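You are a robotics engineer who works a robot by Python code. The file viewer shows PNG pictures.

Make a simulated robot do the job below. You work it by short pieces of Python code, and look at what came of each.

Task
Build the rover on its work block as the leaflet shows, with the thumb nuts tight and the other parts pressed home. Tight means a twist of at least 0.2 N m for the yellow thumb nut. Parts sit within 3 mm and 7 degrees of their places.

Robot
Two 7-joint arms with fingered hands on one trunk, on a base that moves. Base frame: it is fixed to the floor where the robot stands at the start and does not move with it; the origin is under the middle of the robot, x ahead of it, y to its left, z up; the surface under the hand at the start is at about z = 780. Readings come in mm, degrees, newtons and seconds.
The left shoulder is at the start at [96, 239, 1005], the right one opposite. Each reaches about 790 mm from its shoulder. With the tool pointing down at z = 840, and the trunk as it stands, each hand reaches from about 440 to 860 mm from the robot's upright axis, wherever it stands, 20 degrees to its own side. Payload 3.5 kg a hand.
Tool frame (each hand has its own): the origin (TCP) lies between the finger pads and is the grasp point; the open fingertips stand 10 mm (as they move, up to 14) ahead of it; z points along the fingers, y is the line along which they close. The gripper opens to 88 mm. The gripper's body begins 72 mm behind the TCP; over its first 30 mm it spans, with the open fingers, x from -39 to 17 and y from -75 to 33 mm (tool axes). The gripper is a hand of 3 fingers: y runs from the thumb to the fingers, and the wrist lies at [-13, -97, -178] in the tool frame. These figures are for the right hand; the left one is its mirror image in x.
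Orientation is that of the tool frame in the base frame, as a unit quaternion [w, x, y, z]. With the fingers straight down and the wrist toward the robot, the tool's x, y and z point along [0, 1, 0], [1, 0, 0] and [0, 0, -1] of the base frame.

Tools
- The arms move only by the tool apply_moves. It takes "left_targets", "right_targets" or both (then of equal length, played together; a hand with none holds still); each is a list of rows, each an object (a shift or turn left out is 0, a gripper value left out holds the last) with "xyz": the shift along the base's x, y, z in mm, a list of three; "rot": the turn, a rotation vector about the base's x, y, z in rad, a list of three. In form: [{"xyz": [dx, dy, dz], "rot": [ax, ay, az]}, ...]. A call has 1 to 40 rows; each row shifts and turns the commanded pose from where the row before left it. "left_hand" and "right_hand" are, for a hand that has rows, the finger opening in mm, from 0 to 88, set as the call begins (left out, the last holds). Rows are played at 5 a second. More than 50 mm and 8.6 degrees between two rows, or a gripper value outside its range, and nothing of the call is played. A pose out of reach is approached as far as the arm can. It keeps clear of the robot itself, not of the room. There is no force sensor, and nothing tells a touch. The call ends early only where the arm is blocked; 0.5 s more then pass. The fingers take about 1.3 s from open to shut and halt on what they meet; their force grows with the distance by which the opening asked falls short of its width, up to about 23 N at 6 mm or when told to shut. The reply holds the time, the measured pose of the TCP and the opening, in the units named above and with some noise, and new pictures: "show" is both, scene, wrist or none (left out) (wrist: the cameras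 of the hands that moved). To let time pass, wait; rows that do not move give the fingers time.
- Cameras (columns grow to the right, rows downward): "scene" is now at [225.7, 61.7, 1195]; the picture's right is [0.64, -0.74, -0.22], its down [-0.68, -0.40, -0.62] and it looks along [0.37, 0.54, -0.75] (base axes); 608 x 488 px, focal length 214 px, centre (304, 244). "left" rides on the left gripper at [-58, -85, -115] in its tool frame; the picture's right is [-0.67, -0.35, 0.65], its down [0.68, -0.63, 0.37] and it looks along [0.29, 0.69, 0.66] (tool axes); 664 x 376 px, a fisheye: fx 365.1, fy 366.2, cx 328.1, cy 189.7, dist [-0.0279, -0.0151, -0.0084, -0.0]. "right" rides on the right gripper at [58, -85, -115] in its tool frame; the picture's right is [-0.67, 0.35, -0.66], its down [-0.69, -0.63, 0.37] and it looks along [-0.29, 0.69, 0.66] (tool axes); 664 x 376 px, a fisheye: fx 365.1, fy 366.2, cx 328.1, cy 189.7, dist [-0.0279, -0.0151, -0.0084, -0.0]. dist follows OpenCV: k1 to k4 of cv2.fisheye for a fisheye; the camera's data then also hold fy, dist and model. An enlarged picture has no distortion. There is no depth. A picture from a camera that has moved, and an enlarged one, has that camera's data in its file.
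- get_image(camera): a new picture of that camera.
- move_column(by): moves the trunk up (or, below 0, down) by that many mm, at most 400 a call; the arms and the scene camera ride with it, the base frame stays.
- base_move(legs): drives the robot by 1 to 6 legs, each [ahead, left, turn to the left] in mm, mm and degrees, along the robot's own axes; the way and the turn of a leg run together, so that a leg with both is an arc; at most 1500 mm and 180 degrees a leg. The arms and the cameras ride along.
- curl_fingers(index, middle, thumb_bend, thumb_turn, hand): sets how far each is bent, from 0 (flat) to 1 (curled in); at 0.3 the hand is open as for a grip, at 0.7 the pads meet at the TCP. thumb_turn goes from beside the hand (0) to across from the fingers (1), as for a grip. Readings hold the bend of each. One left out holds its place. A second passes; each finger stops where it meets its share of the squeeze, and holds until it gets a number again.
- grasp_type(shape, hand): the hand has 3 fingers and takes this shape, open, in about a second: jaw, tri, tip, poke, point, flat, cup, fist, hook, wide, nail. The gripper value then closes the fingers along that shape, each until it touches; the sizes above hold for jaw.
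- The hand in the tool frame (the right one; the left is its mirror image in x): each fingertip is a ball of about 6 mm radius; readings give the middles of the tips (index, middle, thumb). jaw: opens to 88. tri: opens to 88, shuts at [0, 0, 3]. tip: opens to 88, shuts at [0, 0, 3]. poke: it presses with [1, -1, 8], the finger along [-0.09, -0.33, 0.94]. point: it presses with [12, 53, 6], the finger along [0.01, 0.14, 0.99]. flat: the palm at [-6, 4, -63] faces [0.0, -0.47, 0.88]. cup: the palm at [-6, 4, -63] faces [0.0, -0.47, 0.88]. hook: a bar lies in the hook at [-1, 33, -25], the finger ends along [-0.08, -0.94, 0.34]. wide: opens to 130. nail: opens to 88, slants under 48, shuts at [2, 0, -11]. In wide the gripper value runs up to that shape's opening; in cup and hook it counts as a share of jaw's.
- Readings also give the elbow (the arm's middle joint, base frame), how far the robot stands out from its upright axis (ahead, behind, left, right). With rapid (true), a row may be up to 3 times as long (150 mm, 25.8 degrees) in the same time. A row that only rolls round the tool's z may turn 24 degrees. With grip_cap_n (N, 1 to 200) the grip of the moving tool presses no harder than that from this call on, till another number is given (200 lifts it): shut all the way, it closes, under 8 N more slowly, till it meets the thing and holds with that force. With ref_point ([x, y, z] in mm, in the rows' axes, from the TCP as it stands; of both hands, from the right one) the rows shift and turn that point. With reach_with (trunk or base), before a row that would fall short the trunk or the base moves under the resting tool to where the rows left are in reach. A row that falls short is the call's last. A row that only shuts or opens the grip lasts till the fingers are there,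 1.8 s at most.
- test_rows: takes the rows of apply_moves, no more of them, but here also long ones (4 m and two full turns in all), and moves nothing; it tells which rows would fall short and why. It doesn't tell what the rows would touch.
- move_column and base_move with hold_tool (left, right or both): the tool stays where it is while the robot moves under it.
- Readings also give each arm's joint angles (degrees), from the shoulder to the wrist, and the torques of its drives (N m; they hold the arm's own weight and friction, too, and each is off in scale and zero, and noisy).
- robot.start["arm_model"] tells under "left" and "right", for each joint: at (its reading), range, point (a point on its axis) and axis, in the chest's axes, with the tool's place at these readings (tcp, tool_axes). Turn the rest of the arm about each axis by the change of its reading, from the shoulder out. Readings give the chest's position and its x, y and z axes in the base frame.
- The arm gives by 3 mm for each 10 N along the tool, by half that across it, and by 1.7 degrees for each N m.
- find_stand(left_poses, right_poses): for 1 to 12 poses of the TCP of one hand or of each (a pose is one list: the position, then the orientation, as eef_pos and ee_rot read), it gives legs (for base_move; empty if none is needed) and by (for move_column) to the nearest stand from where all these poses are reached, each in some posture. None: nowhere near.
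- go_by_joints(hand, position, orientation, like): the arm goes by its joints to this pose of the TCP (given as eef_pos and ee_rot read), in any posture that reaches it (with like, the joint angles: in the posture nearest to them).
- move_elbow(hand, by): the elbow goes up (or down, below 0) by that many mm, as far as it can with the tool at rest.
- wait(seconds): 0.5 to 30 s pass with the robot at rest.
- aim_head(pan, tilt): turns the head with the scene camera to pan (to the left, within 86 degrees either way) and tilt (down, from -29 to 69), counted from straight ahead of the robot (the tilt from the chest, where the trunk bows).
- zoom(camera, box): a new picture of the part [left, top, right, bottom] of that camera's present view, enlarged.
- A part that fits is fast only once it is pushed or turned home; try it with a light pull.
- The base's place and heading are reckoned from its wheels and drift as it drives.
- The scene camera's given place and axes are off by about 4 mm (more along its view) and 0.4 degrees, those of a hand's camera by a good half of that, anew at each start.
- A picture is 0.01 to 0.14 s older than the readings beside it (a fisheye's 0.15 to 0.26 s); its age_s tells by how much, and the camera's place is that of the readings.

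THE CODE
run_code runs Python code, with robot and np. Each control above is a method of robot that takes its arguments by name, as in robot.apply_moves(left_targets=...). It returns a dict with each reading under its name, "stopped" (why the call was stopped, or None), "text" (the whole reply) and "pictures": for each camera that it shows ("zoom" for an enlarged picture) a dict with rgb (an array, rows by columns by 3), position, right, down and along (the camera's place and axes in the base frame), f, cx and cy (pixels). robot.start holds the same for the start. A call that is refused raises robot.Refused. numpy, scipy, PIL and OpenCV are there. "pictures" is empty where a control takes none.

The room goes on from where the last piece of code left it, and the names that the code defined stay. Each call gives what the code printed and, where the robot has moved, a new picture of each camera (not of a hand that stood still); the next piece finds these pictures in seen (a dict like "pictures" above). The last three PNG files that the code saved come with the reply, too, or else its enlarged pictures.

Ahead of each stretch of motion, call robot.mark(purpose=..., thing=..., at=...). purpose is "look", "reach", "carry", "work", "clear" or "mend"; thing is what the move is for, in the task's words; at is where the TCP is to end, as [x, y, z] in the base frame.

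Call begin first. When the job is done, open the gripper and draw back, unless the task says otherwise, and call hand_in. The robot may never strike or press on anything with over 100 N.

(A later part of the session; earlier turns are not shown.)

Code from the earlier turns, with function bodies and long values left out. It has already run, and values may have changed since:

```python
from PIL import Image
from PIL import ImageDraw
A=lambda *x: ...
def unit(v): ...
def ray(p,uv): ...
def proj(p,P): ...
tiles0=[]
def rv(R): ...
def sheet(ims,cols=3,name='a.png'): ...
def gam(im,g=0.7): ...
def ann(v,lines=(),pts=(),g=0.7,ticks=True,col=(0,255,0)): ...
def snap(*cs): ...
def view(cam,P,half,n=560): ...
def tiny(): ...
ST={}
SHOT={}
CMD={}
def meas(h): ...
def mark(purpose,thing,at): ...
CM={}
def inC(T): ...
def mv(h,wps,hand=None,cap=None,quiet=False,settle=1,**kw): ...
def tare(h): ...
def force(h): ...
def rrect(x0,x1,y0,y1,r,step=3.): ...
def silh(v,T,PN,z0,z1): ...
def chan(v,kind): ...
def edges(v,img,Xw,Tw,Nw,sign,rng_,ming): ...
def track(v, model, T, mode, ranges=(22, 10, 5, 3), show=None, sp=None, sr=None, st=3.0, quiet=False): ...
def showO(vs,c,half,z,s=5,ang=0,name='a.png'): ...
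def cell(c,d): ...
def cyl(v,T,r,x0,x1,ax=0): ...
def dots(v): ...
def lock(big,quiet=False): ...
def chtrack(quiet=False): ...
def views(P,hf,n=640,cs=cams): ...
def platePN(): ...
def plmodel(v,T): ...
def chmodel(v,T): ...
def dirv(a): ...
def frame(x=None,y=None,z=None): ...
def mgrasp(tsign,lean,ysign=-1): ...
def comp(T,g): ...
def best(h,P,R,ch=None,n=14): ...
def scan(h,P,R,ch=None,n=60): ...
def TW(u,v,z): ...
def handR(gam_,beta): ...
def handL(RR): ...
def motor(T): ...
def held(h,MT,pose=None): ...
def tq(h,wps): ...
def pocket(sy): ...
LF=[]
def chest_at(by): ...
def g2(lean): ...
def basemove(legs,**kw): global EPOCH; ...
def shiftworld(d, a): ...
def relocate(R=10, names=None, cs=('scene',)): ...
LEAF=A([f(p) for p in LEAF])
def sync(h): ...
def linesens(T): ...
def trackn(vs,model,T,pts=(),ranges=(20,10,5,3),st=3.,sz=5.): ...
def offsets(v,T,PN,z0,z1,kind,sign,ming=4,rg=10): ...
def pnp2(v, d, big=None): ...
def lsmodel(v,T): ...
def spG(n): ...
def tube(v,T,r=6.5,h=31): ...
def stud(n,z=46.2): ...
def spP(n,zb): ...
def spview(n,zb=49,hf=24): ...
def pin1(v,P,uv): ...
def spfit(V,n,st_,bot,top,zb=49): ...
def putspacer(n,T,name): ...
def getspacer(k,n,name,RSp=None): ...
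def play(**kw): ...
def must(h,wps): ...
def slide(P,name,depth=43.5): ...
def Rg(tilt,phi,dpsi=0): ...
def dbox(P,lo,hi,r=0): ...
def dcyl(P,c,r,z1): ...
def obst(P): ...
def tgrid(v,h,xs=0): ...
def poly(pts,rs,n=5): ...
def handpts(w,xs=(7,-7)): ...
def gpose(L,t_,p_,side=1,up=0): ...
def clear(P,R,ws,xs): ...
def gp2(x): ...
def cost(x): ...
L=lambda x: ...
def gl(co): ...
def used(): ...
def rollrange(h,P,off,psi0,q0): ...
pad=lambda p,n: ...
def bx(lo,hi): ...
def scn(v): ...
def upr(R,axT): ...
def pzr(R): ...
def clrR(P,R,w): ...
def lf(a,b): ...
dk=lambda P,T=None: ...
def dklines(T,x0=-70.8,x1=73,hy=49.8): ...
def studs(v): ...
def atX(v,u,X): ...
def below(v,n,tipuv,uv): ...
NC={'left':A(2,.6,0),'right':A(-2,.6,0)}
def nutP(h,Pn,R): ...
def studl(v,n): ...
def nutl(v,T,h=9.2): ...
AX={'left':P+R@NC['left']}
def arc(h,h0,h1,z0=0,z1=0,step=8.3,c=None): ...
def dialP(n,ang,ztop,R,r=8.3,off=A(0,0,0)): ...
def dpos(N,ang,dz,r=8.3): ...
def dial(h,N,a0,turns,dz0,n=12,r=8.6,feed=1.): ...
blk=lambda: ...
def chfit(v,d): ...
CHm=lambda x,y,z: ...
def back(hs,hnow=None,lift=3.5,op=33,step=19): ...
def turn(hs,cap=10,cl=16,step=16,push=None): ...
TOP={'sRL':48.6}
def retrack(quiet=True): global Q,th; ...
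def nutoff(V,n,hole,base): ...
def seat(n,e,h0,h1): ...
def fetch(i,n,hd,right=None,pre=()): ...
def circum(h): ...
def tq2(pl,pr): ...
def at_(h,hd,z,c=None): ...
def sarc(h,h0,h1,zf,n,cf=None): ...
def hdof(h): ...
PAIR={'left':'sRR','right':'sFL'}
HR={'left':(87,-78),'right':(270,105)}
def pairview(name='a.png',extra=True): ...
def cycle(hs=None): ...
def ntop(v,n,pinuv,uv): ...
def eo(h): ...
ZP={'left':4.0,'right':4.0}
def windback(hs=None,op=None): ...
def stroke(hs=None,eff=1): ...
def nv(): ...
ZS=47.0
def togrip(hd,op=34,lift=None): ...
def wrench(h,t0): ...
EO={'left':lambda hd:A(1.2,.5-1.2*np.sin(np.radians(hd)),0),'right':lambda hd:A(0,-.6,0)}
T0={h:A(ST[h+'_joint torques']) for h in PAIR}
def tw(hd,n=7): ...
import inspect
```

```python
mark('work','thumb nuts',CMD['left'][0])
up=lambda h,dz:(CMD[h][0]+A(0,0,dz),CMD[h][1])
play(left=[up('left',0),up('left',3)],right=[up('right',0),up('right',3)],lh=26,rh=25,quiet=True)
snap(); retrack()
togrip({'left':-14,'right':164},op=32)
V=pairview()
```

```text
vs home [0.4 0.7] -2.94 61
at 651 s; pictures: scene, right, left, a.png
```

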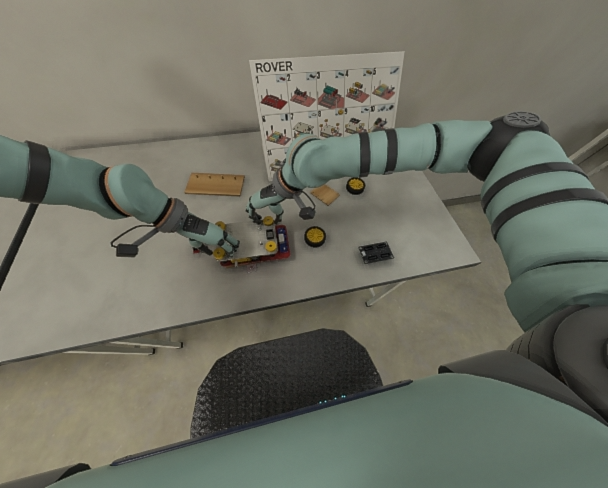

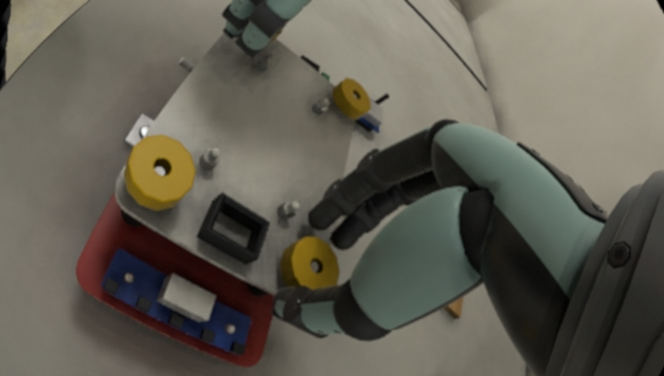

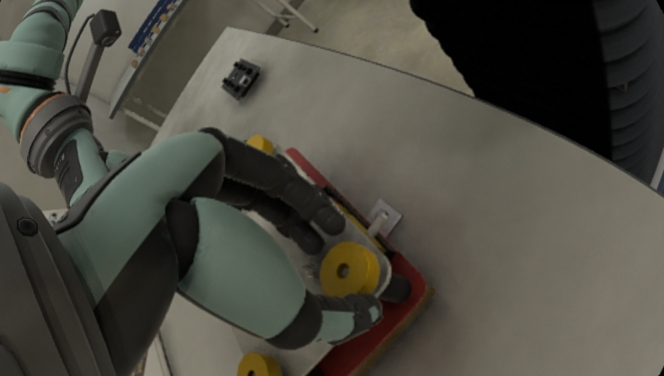

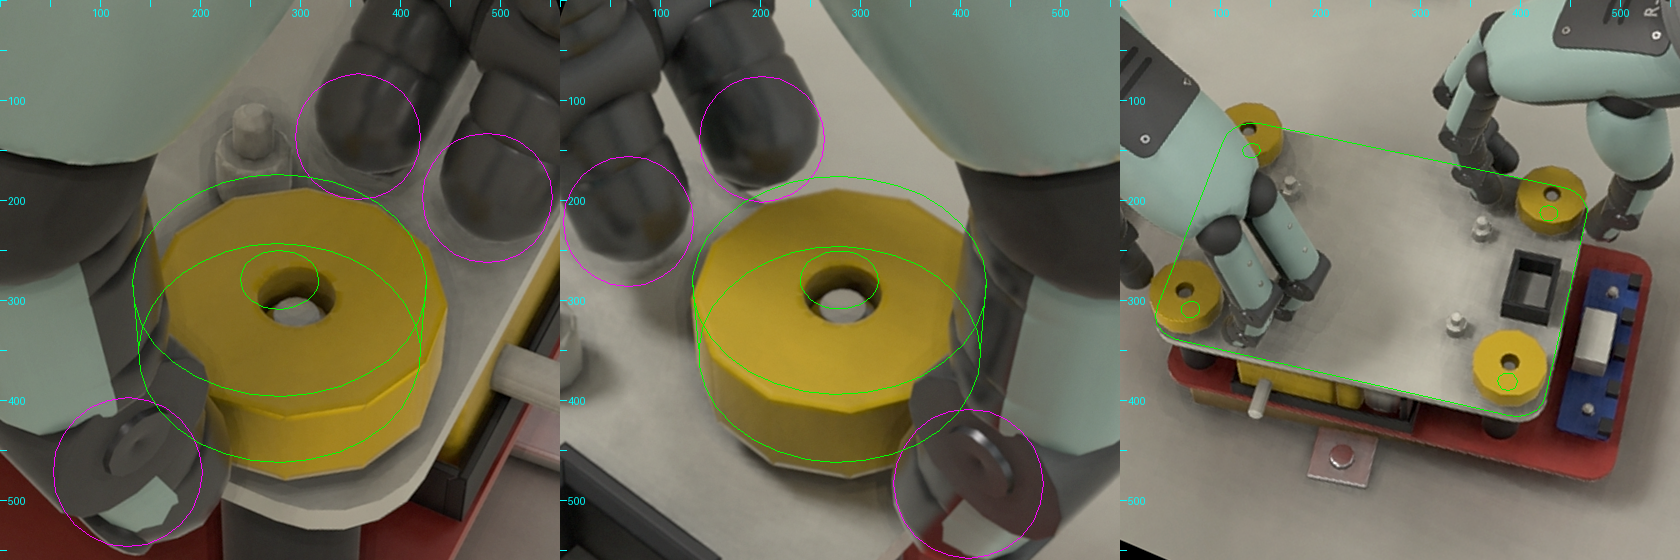

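```python
def tw2(hd,n=8,home=False):
    kw={}
    for h,b in hd.items():
        c0=AX[h].copy(); c1=CHm(*CM[PAIR[h]][:2],0) if home else c0
        kw[h]=sarc(h,hdof(h),b,lambda t:ZS,n,cf=lambda t:c0+(c1-c0)*min(1,t*1.5))+[at_(h,b,ZS,c1)]*2; AX[h]=c1
    play(**kw,quiet=True)
    for h in hd: print(h,wrench(h,T0[h]),ST[h+'_fingertips'],np.degrees(rv(meas(h)[1]@CMD[h][1].T)).round(2),ST[h+'_joint torques'][4:])
def close2(hs=None):
    hs=hs or list(PAIR); kw={}
    for h in hs: kw[h]=[CMD[h]]; kw[h[0]+'h']=10
    play(**kw,cap=200,quiet=True)
    for h in hs: T0[h]=A(ST[h+'_joint torques']); print(h,ST[h+'_fingertips'],ST[h+'_joint torques'][4:])
def nv2():
    snap(); return [view(h,CMD[h][0]-A(0,0,-1),20,420) for h in PAIR]
close2(); Va=nv2()
tw2({'left':-84,'right':102},home=True); Vb=nv2(); retrack()
sheet([gam(v['rgb'],.8) for v in Va+Vb],2)
```

```text
left [[-5.2, 15.8, 2.0], [9.0, 14.8, 2.1], [-0.9, -15.2, 0.7]] [0.3, -0.01, 0.04]
right [[4.0, 11.9, 2.5], [-9.0, 14.6, 2.8], [-0.2, -15.2, 1.3]] [0.14, 0.73, 0.04]
left (array([-6.33, -0.55,  5.23,  0.14]), np.float64(0.07)) [[-7.0, 12.8, 2.3], [9.0, 14.8, 2.1], [-2.4, -14.9, 1.6]] [0.16 0.04 0.11] [0.19, 0.76, 0.14]
right (array([ 3.41,  3.06, -1.99, -0.  ]), np.float64(0.08)) [[5.0, 10.9, 1.5], [-9.0, 14.6, 2.8], [-0.2, -15.2, 1.3]] [0.27 0.25 0.07] [-0.55, -0.42, -0.12]
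  vs home [1.3 1.4] -1.14 51
at 654 s; pictures: scene, right, left, a.png
```

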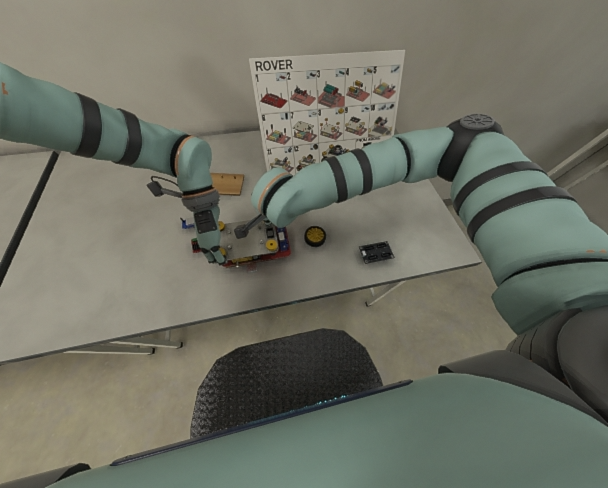

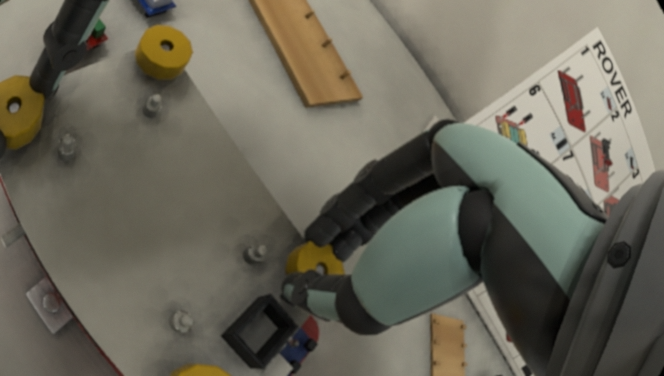

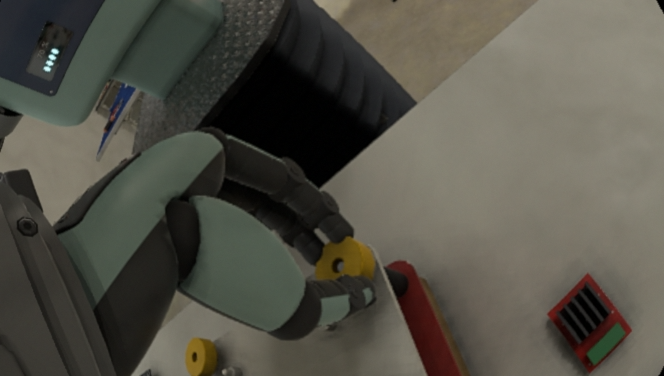

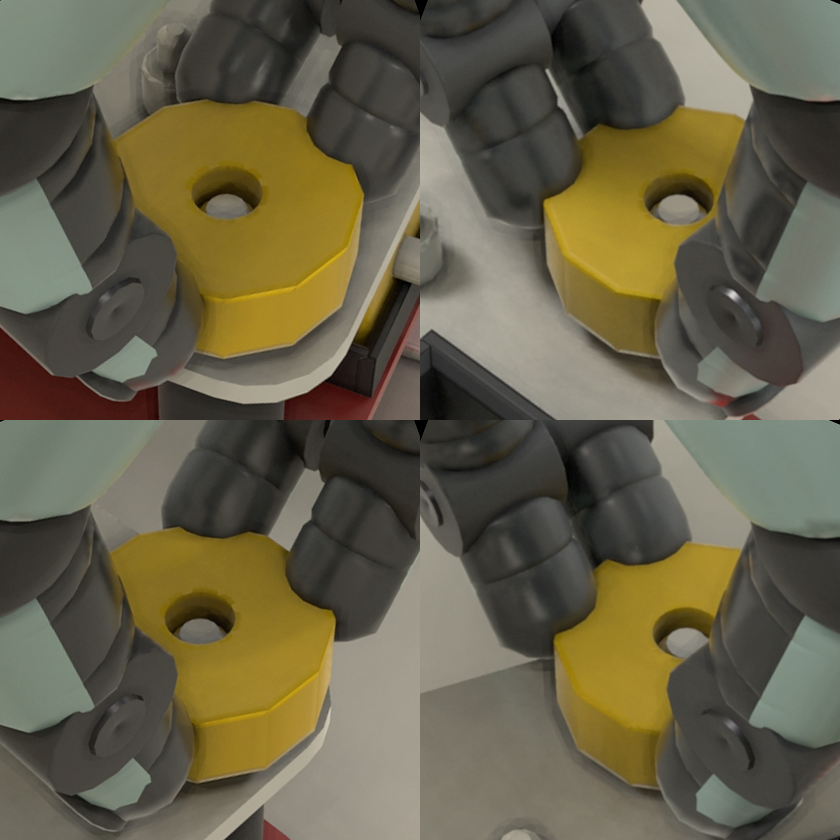

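```python
SEC={'sRR':(-12,-85),'sFL':(166,102),'sRL':(95,9),'sFR':(239,189)}
def regrip(hs=None,op=32):
    hs=hs or list(PAIR); kw={}
    for h in hs: kw[h]=[up(h,1),up(h,4)]; kw[h[0]+'h']=26
    play(**kw,quiet=True); kw={}
    for h in hs:
        a=SEC[PAIR[h]][0]; AX[h]=stud(PAIR[h],0); h0=hdof(h)
        kw[h]=sarc(h,h0,a,lambda t:ZS+4+4*np.sin(np.pi*min(1,t*1.2+.1))-2*t*t,6)+[at_(h,a,ZS),at_(h,a,ZS)]; kw[h[0]+'h']=op
    play(**kw,rapid=True,quiet=True)
def side(hs=None,home=False):
    hs=hs or list(PAIR); regrip(hs); close2(hs); Va=nv2()
    tw2({h:SEC[PAIR[h]][1] for h in hs},home=home); Vb=nv2(); retrack(); return Va+Vb
W=side()
sheet([gam(v['rgb'],.8) for v in W],2)
```

```text
left [[-7.1, 16.0, 2.4], [9.9, 12.9, 0.4], [-1.0, -13.5, 2.0]] [0.21, -0.07, 0.01]
right [[5.0, 14.5, 2.3], [-11.1, 15.2, 3.0], [-0.4, -15.4, 2.5]] [0.19, 0.8, 0.03]
left (array([-5.96, -1.8 ,  3.26,  0.08]), np.float64(0.07)) [[-5.0, 16.2, 3.1], [8.9, 12.4, 1.7], [-0.2, -14.3, 1.3]] [-0.16 -0.04  0.03] [0.09, 0.72, 0.1]
right (array([ 3.77,  3.3 , -1.79, -0.2 ]), np.float64(0.08)) [[6.3, 13.7, 1.6], [-9.8, 15.6, 1.8], [0.0, -14.8, 1.7]] [0.21 0.15 0.17] [-0.61, -0.61, -0.02]
  vs home [-0.2  3. ] -1.23 55
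at 661 s; pictures: scene, right, left, a.png
```

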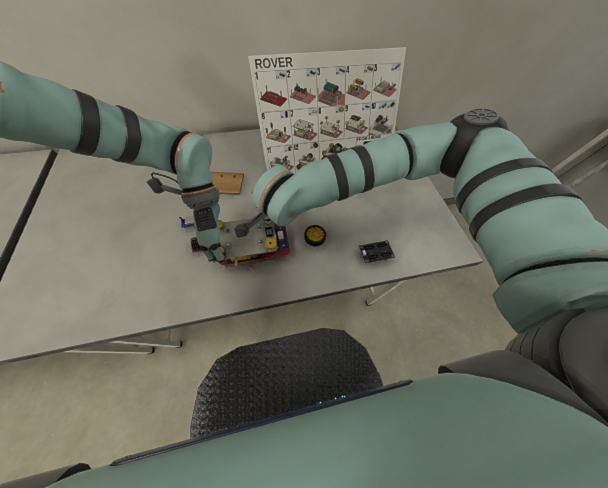

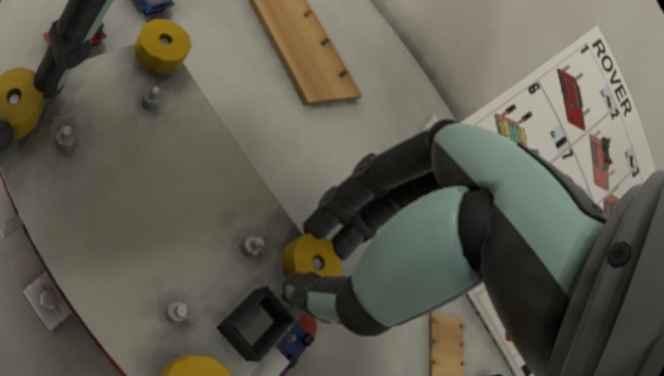

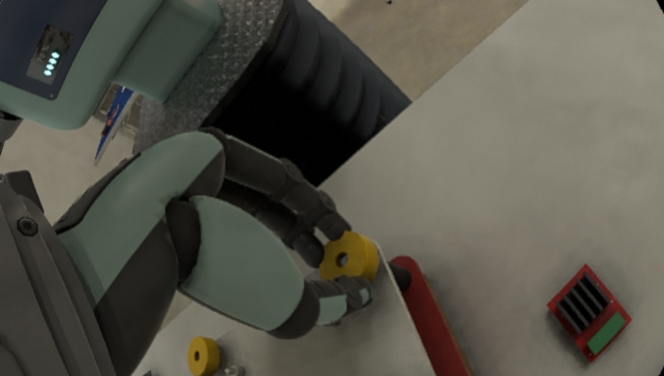

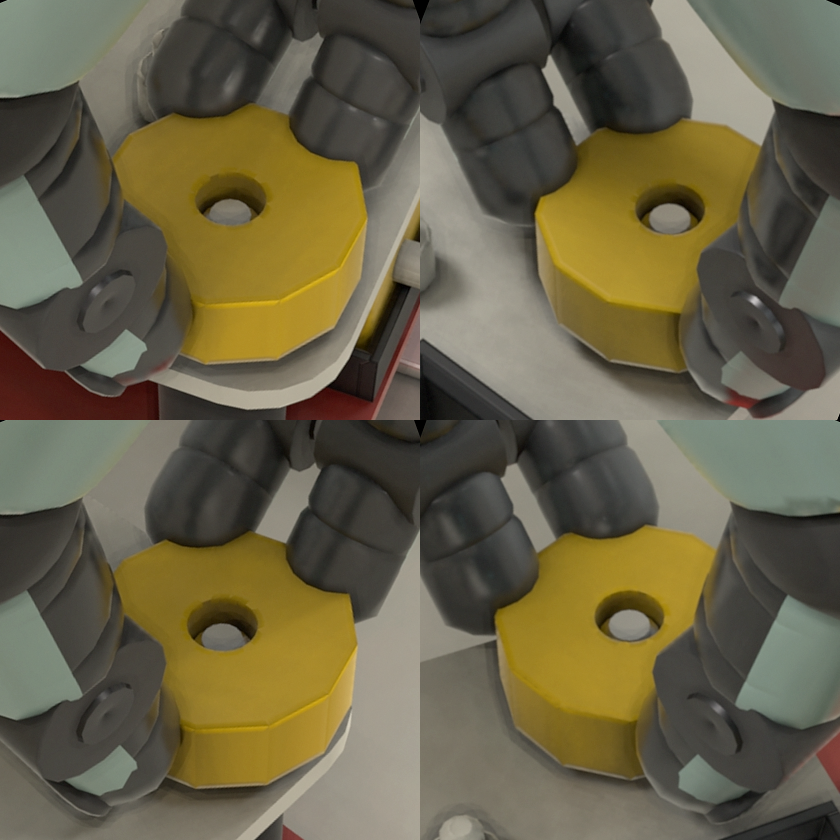

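```python
snap()
V=[view(h,stud(PAIR[h],48),6,600) for h in PAIR]
for v,h in zip(V,PAIR):
    d=unit(stud(PAIR[h],48)-v['position']); print(h,'elev',np.degrees(np.arcsin(-d[2])),np.linalg.norm(stud(PAIR[h],48)-v['position']))
sheet([ann(v,g=0.6) for v in V],2)
```

```text
left elev 48.404518669489285 153.47034069226433
right elev 47.4105647331043 153.32948066172847
at 661 s; pictures: a.png
```

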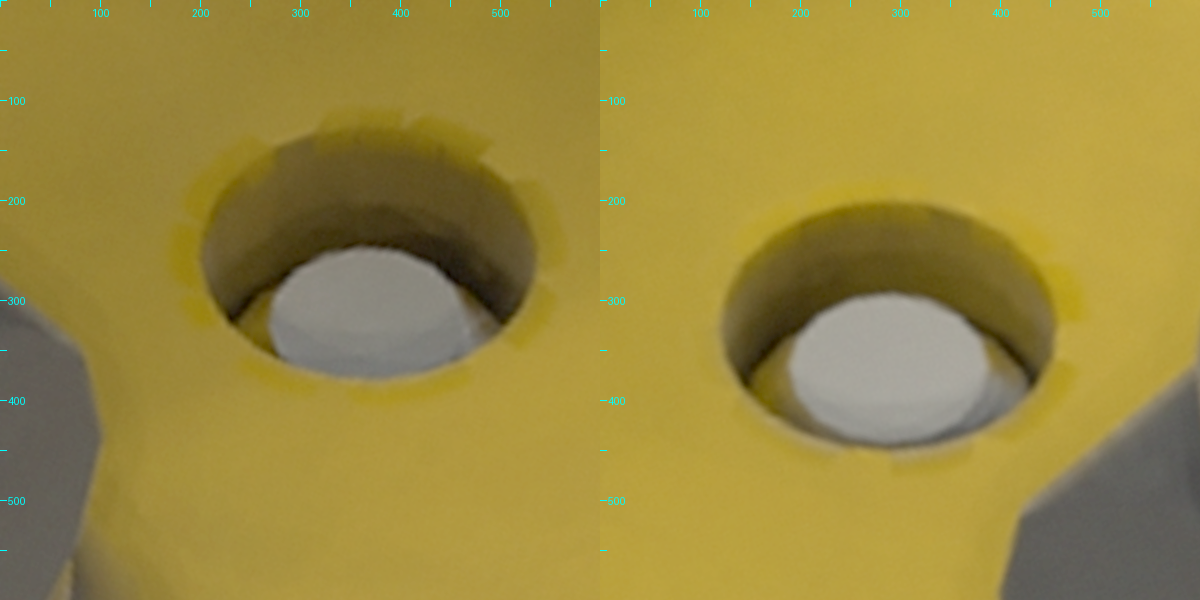

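```python
print(type(LEAF), list(LEAF.keys()) if isinstance(LEAF,dict) else len(LEAF))
import glob,os
print(sorted(glob.glob('*.png')))
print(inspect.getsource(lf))
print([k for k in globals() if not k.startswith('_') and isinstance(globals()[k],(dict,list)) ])
tiny()
```

```text
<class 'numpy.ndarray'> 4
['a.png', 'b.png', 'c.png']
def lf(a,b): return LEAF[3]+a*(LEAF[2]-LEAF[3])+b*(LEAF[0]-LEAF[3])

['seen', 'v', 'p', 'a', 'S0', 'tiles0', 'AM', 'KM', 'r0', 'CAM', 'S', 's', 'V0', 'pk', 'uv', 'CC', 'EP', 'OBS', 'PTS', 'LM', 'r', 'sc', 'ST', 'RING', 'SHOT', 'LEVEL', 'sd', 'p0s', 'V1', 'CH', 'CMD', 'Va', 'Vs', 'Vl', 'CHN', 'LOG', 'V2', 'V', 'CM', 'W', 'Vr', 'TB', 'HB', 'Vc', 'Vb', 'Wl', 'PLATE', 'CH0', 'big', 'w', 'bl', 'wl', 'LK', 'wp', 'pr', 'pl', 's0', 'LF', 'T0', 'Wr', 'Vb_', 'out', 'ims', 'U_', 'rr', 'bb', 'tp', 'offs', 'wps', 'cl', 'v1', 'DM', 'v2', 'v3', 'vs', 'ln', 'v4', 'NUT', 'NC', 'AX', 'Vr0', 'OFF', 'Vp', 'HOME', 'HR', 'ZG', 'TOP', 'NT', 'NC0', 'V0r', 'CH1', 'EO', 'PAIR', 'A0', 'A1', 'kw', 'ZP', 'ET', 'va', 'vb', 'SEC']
at 661 s; pictures: a.png
```

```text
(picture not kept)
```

```python
print({k:type(v) for k,v in SHOT.items()} if isinstance(SHOT,dict) else len(SHOT), type(LF), list(LF)[:10] if isinstance(LF,dict) else len(LF))
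print(len(tiles0), type(tiles0[0]) if isinstance(tiles0,list) else list(tiles0)[:5])
ims=[]
for cam in ('scene','right'):
  for a_,b_ in ((0.5,0.45),(0.7,0.45),(0.9,0.45),(0.3,0.15)):
    try: ims.append(gam(view(cam,lf(a_,b_),45,420)['rgb'],.8))
    except Exception as e: print(cam,a_,b_,str(e)[:50])
sheet(ims,4)
```

```text
{('left', 0, np.float64(258.1), np.float64(385.8), np.float64(1230.9)): <class 'numpy.ndarray'>, ('right', 0, np.float64(378.1), np.float64(131.3), np.float64(1238.7)): <class 'numpy.ndarray'>, ('scene', 0, np.float64(225.7), np.float64(61.7), np.float64(1195.0)): <class 'numpy.ndarray'>, ('left', 0, np.float64(261.4), np.float64(385.8), np.float64(1330.7)): <class 'numpy.ndarray'>, ('right', 0, np.float64(380.9), np.float64(130.6), np.float64(1336.3)): <class 'numpy.ndarray'>, ('scene', 0, np.float64(150.3), np.float64(62.1), np.float64(1326.5)): <class 'numpy.ndarray'>, ('scene', 1, np.float64(51.1), np.float64(478.3), np.float64(1302.8)): <class 'numpy.ndarray'>, ('left', 1, np.float64(14.3), np.float64(888.2), np.float64(1330.3)): <class 'numpy.ndarray'>, ('right', 1, np.float64(213.2), np.float64(688.9), np.float64(1338.7)): <class 'numpy.ndarray'>, ('left', 1, np.float64(194.2), np.float64(875.7), np.float64(1054.9)): <class 'numpy.ndarray'>, ('left', 1, np.float64(197.0), np.float64(873.7), np.float64(1054.9)): <class 'numpy.ndarray'>, ('right', 1, np.float64(476.7), np.float64(334.7), np.float64(1054.7)): <class 'numpy.ndarray'>, ('scene', 1, np.float64(52.7), np.float64(478.1), np.float64(1302.4)): <class 'numpy.ndarray'>, ('scene', 1, np.float64(53.3), np.float64(476.3), np.float64(1302.6)): <class 'numpy.ndarray'>, ('right', 1, np.float64(564.9), np.float64(295.5), np.float64(938.1)): <class 'numpy.ndarray'>, ('scene', 1, np.float64(53.7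), np.float64(476.3), np.float64(1302.5)): <class 'numpy.ndarray'>, ('right', 1, np.float64(542.4), np.float64(348.3), np.float64(929.1)): <class 'numpy.ndarray'>, ('scene', 1, np.float64(53.4), np.float64(476.6), np.float64(1302.6)): <class 'numpy.ndarray'>, ('left', 1, np.float64(196.0), np.float64(875.6), np.float64(1054.7)): <class 'numpy.ndarray'>, ('right', 1, np.float64(345.1), np.float64(431.9), np.float64(1022.7)): <class 'numpy.ndarray'>, ('scene', 1, np.float64(53.0), np.float64(476.9), np.float64(1303.1)): <class 'numpy.ndarray'>} <class 'list'> 4
20 <class 'dict'>
at 661 s; pictures: a.png
```

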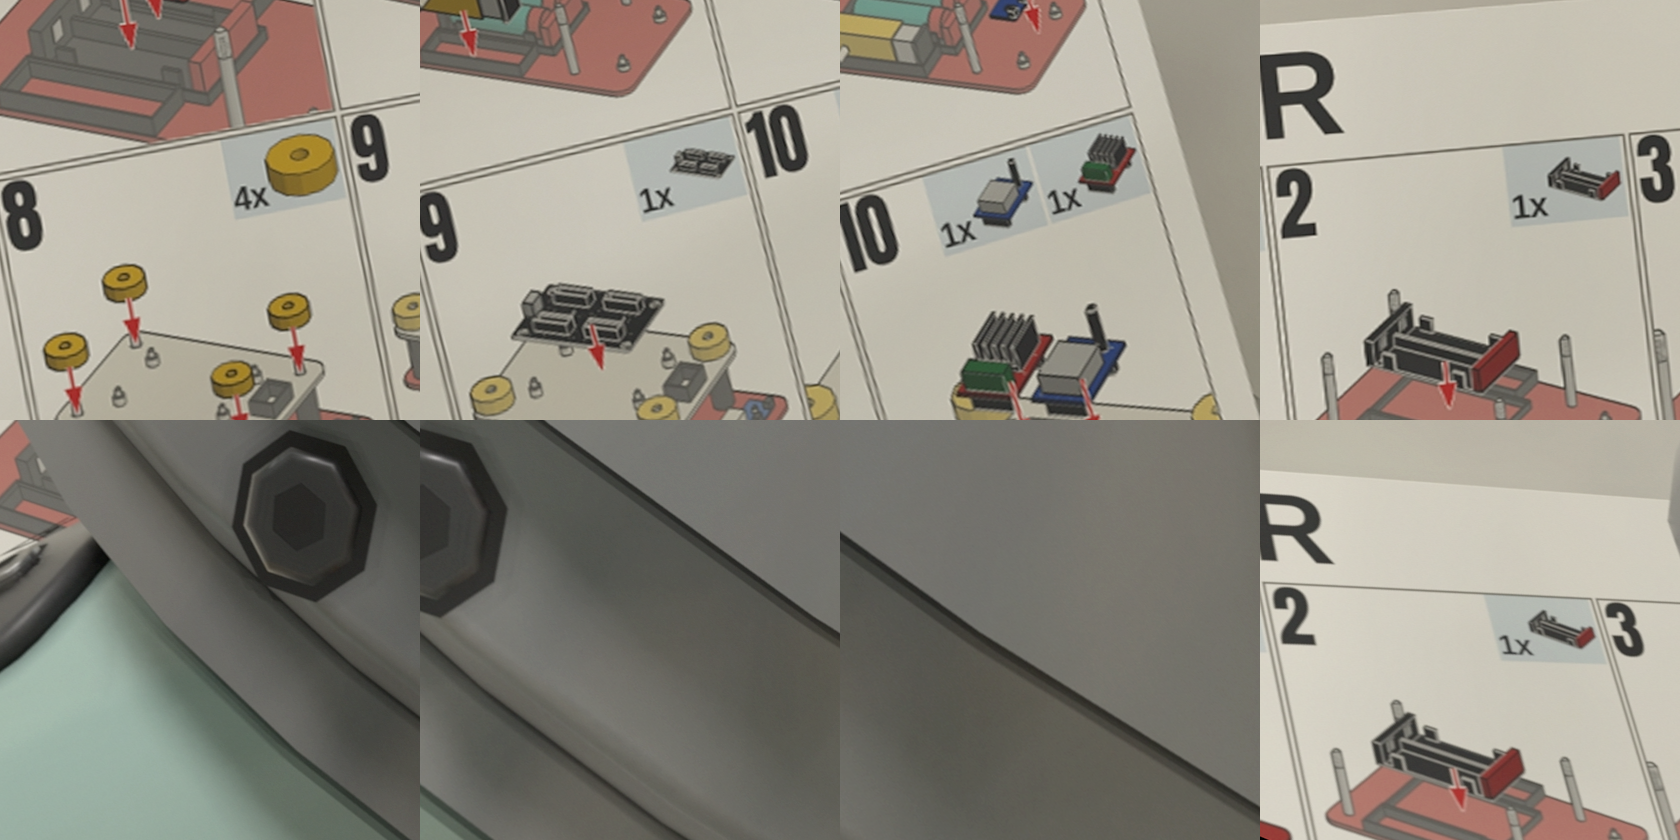

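```python
v=view('scene',lf(.7,.45),45,420); n_=unit(np.cross(LEAF[2]-LEAF[3],LEAF[0]-LEAF[3]))
def onleaf(v,px):
    d=ray(v,A(px)); return v['position']+d*((LEAF[3]-v['position'])@n_)/(d@n_)
ims=[gam(view('scene',onleaf(v,px),10,560)['rgb'],.9) for px in ((288,343),(72,395),(236,408))]
sheet(ims,3)
```

```text
at 661 s; pictures: a.png
```

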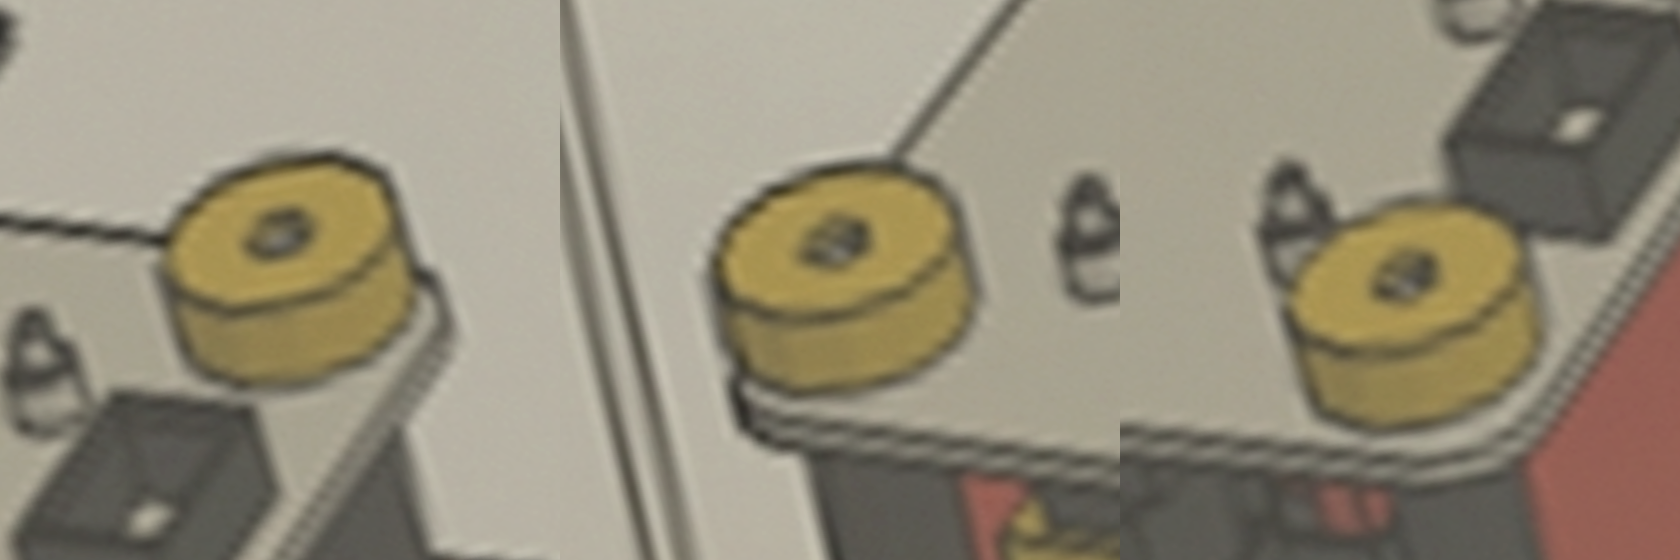

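```python
W=side(home=True)
sheet([gam(v['rgb'],.8) for v in W],2)
```

```text
left [[-6.5, 15.0, 2.7], [9.4, 12.5, 2.4], [0.0, -14.8, 3.0]] [0.27, 0.01, 0.01]
right [[5.6, 12.7, 1.6], [-9.5, 16.0, 1.5], [0.1, -14.1, 2.1]] [0.26, 0.82, 0.05]
left (array([-5.79,  0.17,  5.07,  0.22]), np.float64(0.07)) [[-3.4, 15.0, 2.5], [9.0, 12.3, 2.2], [1.1, -15.1, 3.3]] [ 0.06  0.1  -0.13] [0.19, 0.61, 0.16]
right (array([ 2.72,  4.59, -2.75,  0.05]), np.float64(0.08)) [[5.3, 12.1, 1.9], [-8.7, 14.6, 3.2], [1.0, -14.2, 1.5]] [0.37 0.19 0.07] [-0.68, -0.41, -0.13]
  vs home [-0.9  1.9] -0.18 52
at 667 s; pictures: scene, left, a.png
```

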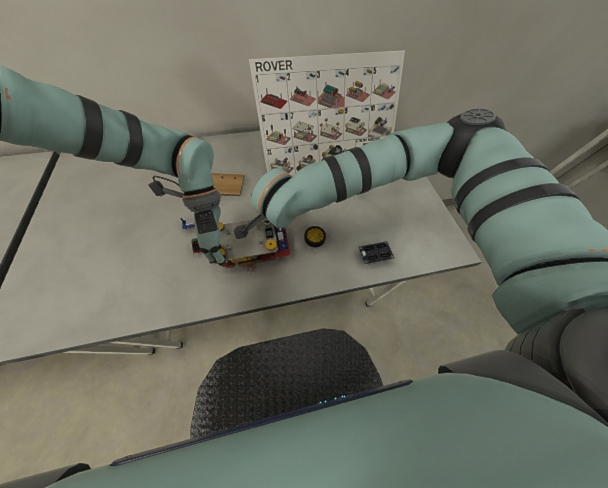

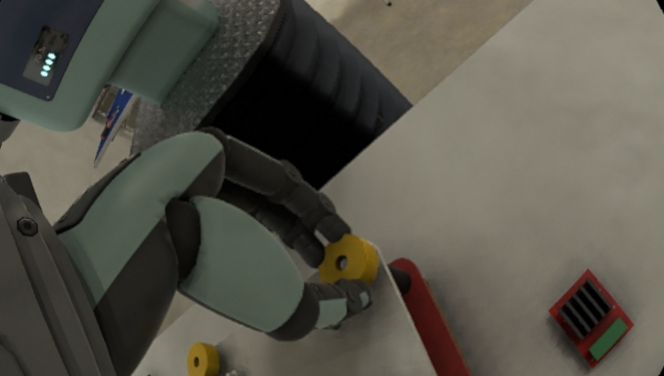

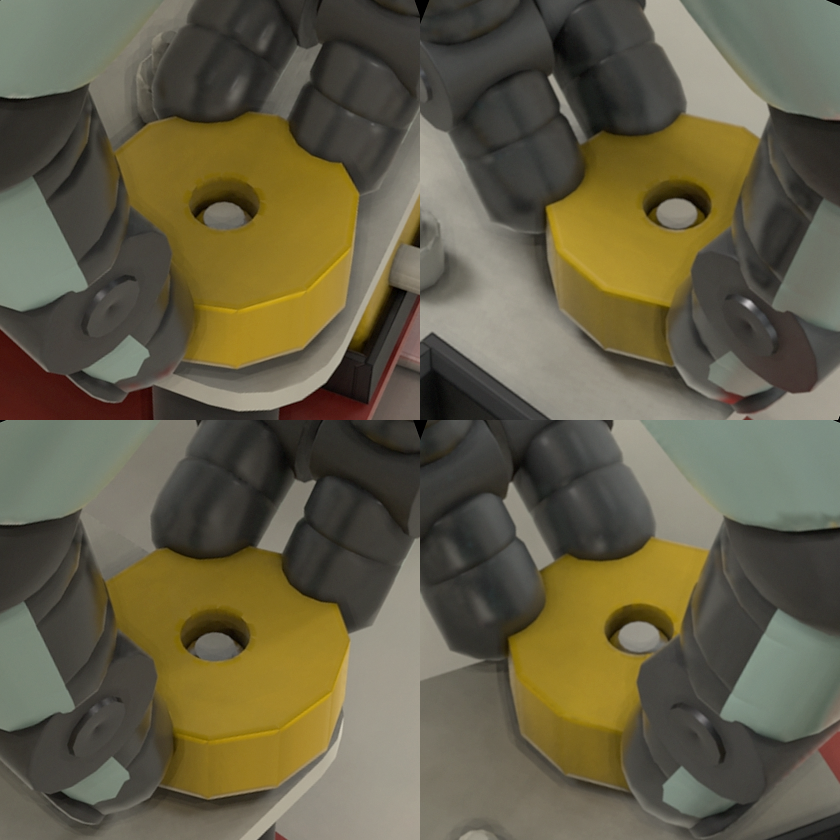

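```python
from scipy import ndimage as ndi
def depth(h,n=None,show=None):
    n=n or PAIR[h]; v=view(h,stud(n,47.5),7,560); im=ndi.gaussian_filter(v['rgb'].astype(float),(2,2,0)); s=40.
    el=np.arcsin(-unit(stud(n,47.5)-v['position'])[2]); k=np.sin(el)
    up_=proj(v,stud(n,57.5))-proj(v,stud(n,47.5)); up_=up_/np.linalg.norm(up_); rt=A(-up_[1],up_[0])
    g=im[...,2]/im[...,0]; lum=im[...,0]+im[...,1]
    def score(I,c,r,a0,a1):
        a=np.radians(np.linspace(a0,a1,50)); e=np.cos(a)[:,None]*rt+k*np.sin(a)[:,None]*up_
        f=lambda rr:ndi.map_coordinates(I,(c+e*rr*s).T[::-1],order=1,mode='nearest'); return np.mean(f(r-.12)-f(r+.12))
    m=g>0.75; lab,_=ndi.label(m); cc=[(np.sum(lab==i),i) for i in range(1,lab.max()+1) if np.hypot(*(A(ndi.center_of_mass(lab==i))-280))<190]
    c0=A(ndi.center_of_mass(lab==max(cc)[1]))[::-1]
    def opt(fn,c,R):
        for st in (4,1,.3):
            G=[c+A(i,j)*st for i in range(-R,R+1) for j in range(-R,R+1)]; c=max(G,key=fn); R=4
        return c
    cs=opt(lambda c:score(ndi.uniform_filter(im[...,2],1) if 0 else im[...,2],c,1.95,10,170),c0,7)
    ch=opt(lambda c:score(-lum,c,3.35,-20,200),cs+up_*40,10)
    d=(ch-cs)@up_/s/np.cos(el); o=Image.fromarray(gam(v['rgb'],.7)); dr=ImageDraw.Draw(o); a=np.radians(np.arange(0,361,10)); e=np.cos(a)[:,None]*rt+k*np.sin(a)[:,None]*up_
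    dr.line([tuple(x) for x in cs+e*1.95*s],fill=(255,0,255)); dr.line([tuple(x) for x in ch+e*3.35*s],fill=(0,255,0)); print(n,'stud depth',round(d,2),'side',round((ch-cs)@rt/s,2)); return o
sheet([depth(h) for h in PAIR],2)
```

```text
sRR stud depth 1.76 side 0.02
Traceback (most recent call last):
  File "code197", line 20, in <module>
    sheet([depth(h) for h in PAIR],2)
           ~~~~~^^^
  File "code197", line 11, in depth
    c0=A(ndi.center_of_mass(lab==max(cc)[1]))[::-1]
                                 ~~~^^^^
ValueError: max() iterable argument is empty
at 667 s; pictures: 1596_zoom.png, 1597_zoom.png
```

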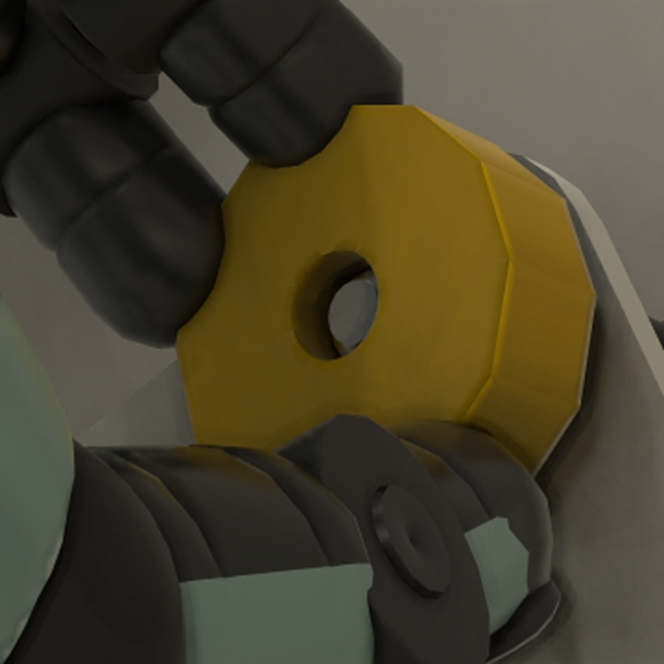

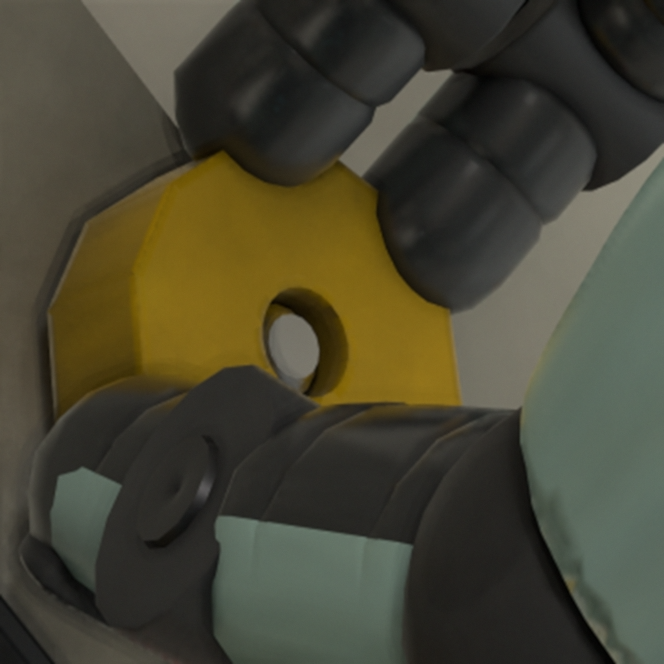

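```python
def depth(h,n=None):
    n=n or PAIR[h]; v=view(h,stud(n,47.5),7,560); im=ndi.gaussian_filter(v['rgb'].astype(float),(2,2,0)); s=40.
    el=np.arcsin(-unit(stud(n,47.5)-v['position'])[2]); k=np.sin(el)
    up_=proj(v,stud(n,57.5))-proj(v,stud(n,47.5)); up_=up_/np.linalg.norm(up_); rt=A(-up_[1],up_[0]); lum=im[...,0]+im[...,1]
    def score(I,c,r,a0,a1):
        a=np.radians(np.linspace(a0,a1,50)); e=np.cos(a)[:,None]*rt+k*np.sin(a)[:,None]*up_
        f=lambda rr:ndi.map_coordinates(I,(c+e*rr*s).T[::-1],order=1,mode='nearest'); return np.mean(f(r-.12)-f(r+.12))
    def opt(fn,c,R):
        for st in (4,1,.3):
            G=[c+A(i,j)*st for i in range(-R,R+1) for j in range(-R,R+1)]; c=max(G,key=fn); R=4
        return c
    cs=opt(lambda c:score(im[...,2],c,1.95,0,180),A(280,290),30)
    ch=opt(lambda c:score(-lum,c,3.35,-20,200),cs+up_*40,10)
    d=(ch-cs)@up_/s/np.cos(el); o=Image.fromarray(gam(v['rgb'],.7)); dr=ImageDraw.Draw(o); a=np.radians(np.arange(0,361,10)); e=np.cos(a)[:,None]*rt+k*np.sin(a)[:,None]*up_
    dr.line([tuple(x) for x in cs+e*1.95*s],fill=(255,0,255)); dr.line([tuple(x) for x in ch+e*3.35*s],fill=(0,255,0)); print(n,'stud depth',round(d,2),'side',round((ch-cs)@rt/s,2)); return o.resize((420,420))
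sheet([depth(h) for h in PAIR],2)
```

```text
sRR stud depth 1.76 side 0.02
sFL stud depth 1.04 side -0.0
at 667 s; pictures: a.png
```

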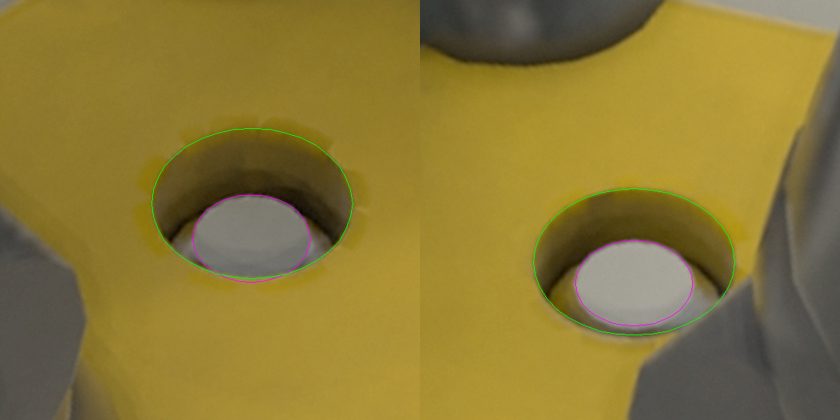

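```python
W=side(home=True)
D_=[depth(h) for h in PAIR]
sheet([gam(v['rgb'],.8) for v in W[:2]]+D_[:1]+[gam(v['rgb'],.8) for v in W[2:]]+D_[1:],3)
```

```text
left [[-6.2, 13.5, 2.1], [10.4, 14.3, 1.6], [-0.8, -15.1, 1.9]] [0.21, -0.42, 0.01]
right [[2.6, 13.0, 2.8], [-8.9, 13.3, 3.1], [-2.4, -17.0, 2.5]] [0.39, 0.97, 0.05]
left (array([-1.69, -1.22,  3.91, -0.04]), np.float64(0.07)) [[-5.3, 13.7, 3.2], [8.6, 15.2, 1.8], [-0.8, -15.1, 1.9]] [ 0.04 -0.16  0.03] [0.56, 0.21, -0.08]
right (array([ -0.21,   2.03, -11.48,  -0.19]), np.float64(0.08)) [[7.6, 8.8, 1.4], [-8.9, 13.3, 3.1], [0.1, -11.1, 0.9]] [ 0.61 -0.08 -0.29] [0.57, 0.52, 0.02]
  vs home [0.2 1.6] 0.16 53
sRR stud depth 1.58 side 0.01
sFL stud depth 0.7 side 1.07
at 674 s; pictures: scene, right, a.png
```

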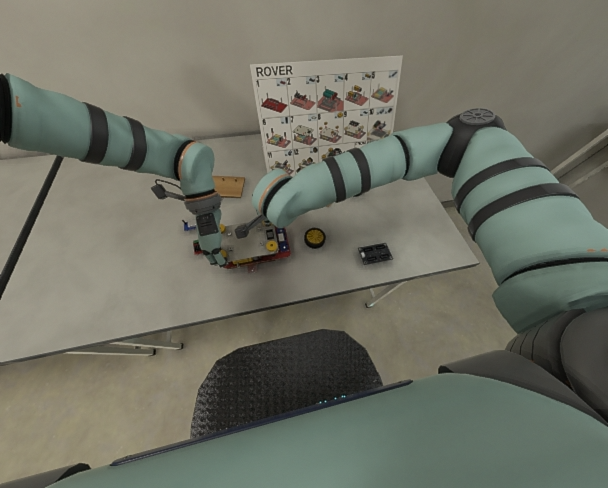

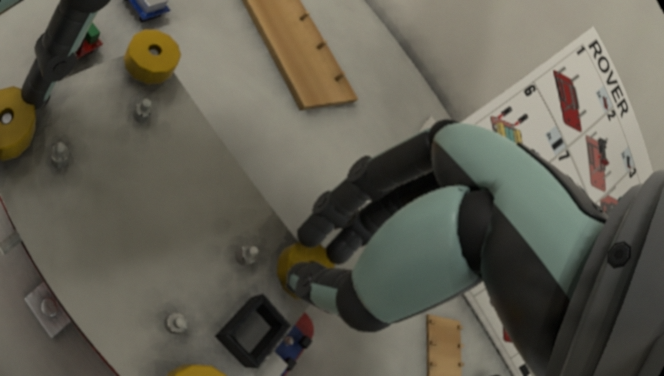

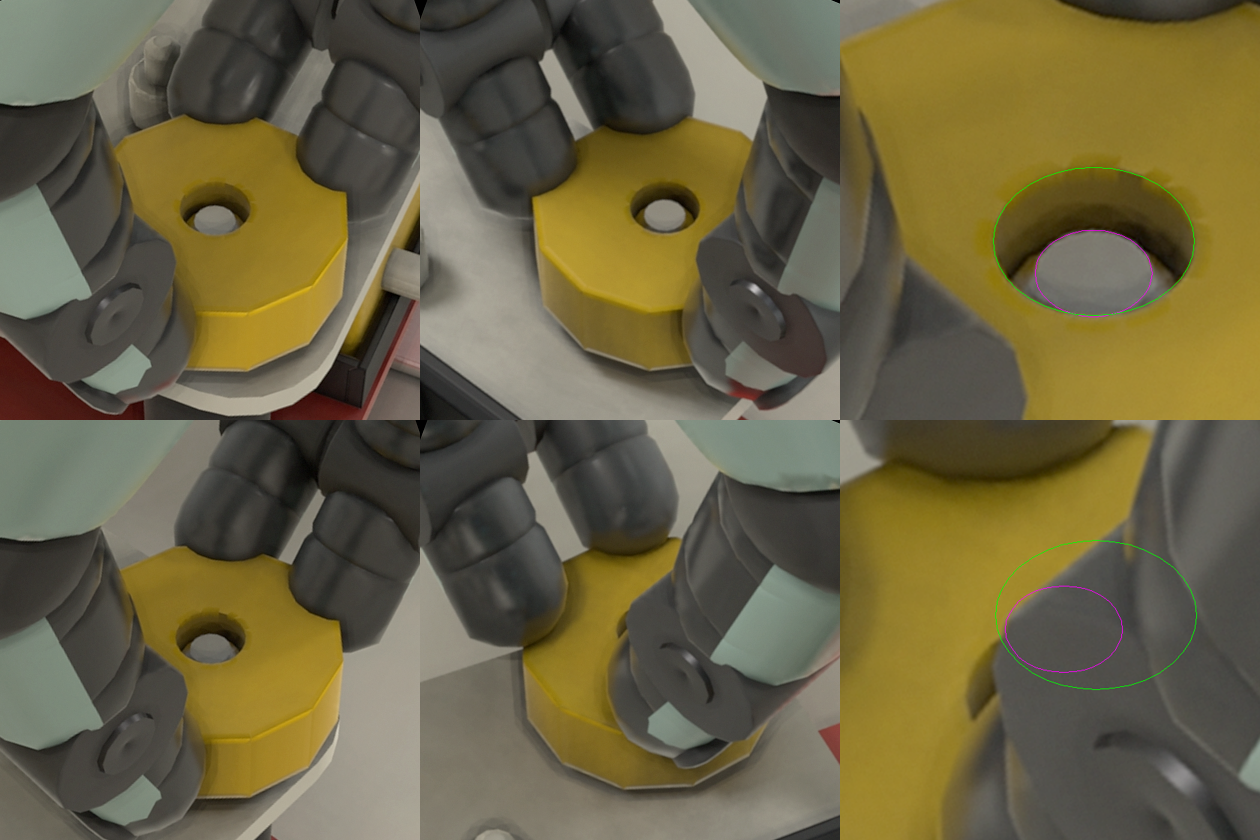

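```python
play(left=[up('left',1),up('left',4),up('left',6)],right=[up('right',5),up('right',8),up('right',9)],lh=26,rh=24,quiet=True)
sync('left'); sync('right'); snap(); retrack()
ZS=44.5; kw={}
for h in PAIR:
    a=SEC[PAIR[h]][0]; AX[h]=stud(PAIR[h],0)
    kw[h]=sarc(h,hdof(h),a,lambda t:55-3*t*t,6)+[at_(h,a,47),at_(h,a,ZS),at_(h,a,ZS),at_(h,a,ZS)]; kw[h[0]+'h']=32
play(**kw,rapid=True,quiet=True)
Va=nv2(); D_=[depth(h) for h in PAIR]
sheet([gam(v['rgb'],.8) for v in Va]+D_,4)
```

```text
sync left [-0.1  -0.07 -0.12] read [ 0.72  0.55 -0.7 ]
sync right [0.24 0.96 0.55] read [-1.52  0.63 -0.47]
  vs home [0.6 1.7] 0.05 56
sRR stud depth 1.53 side 0.07
sFL stud depth 0.83 side 0.01
at 677 s; pictures: scene, right, left, a.png
```

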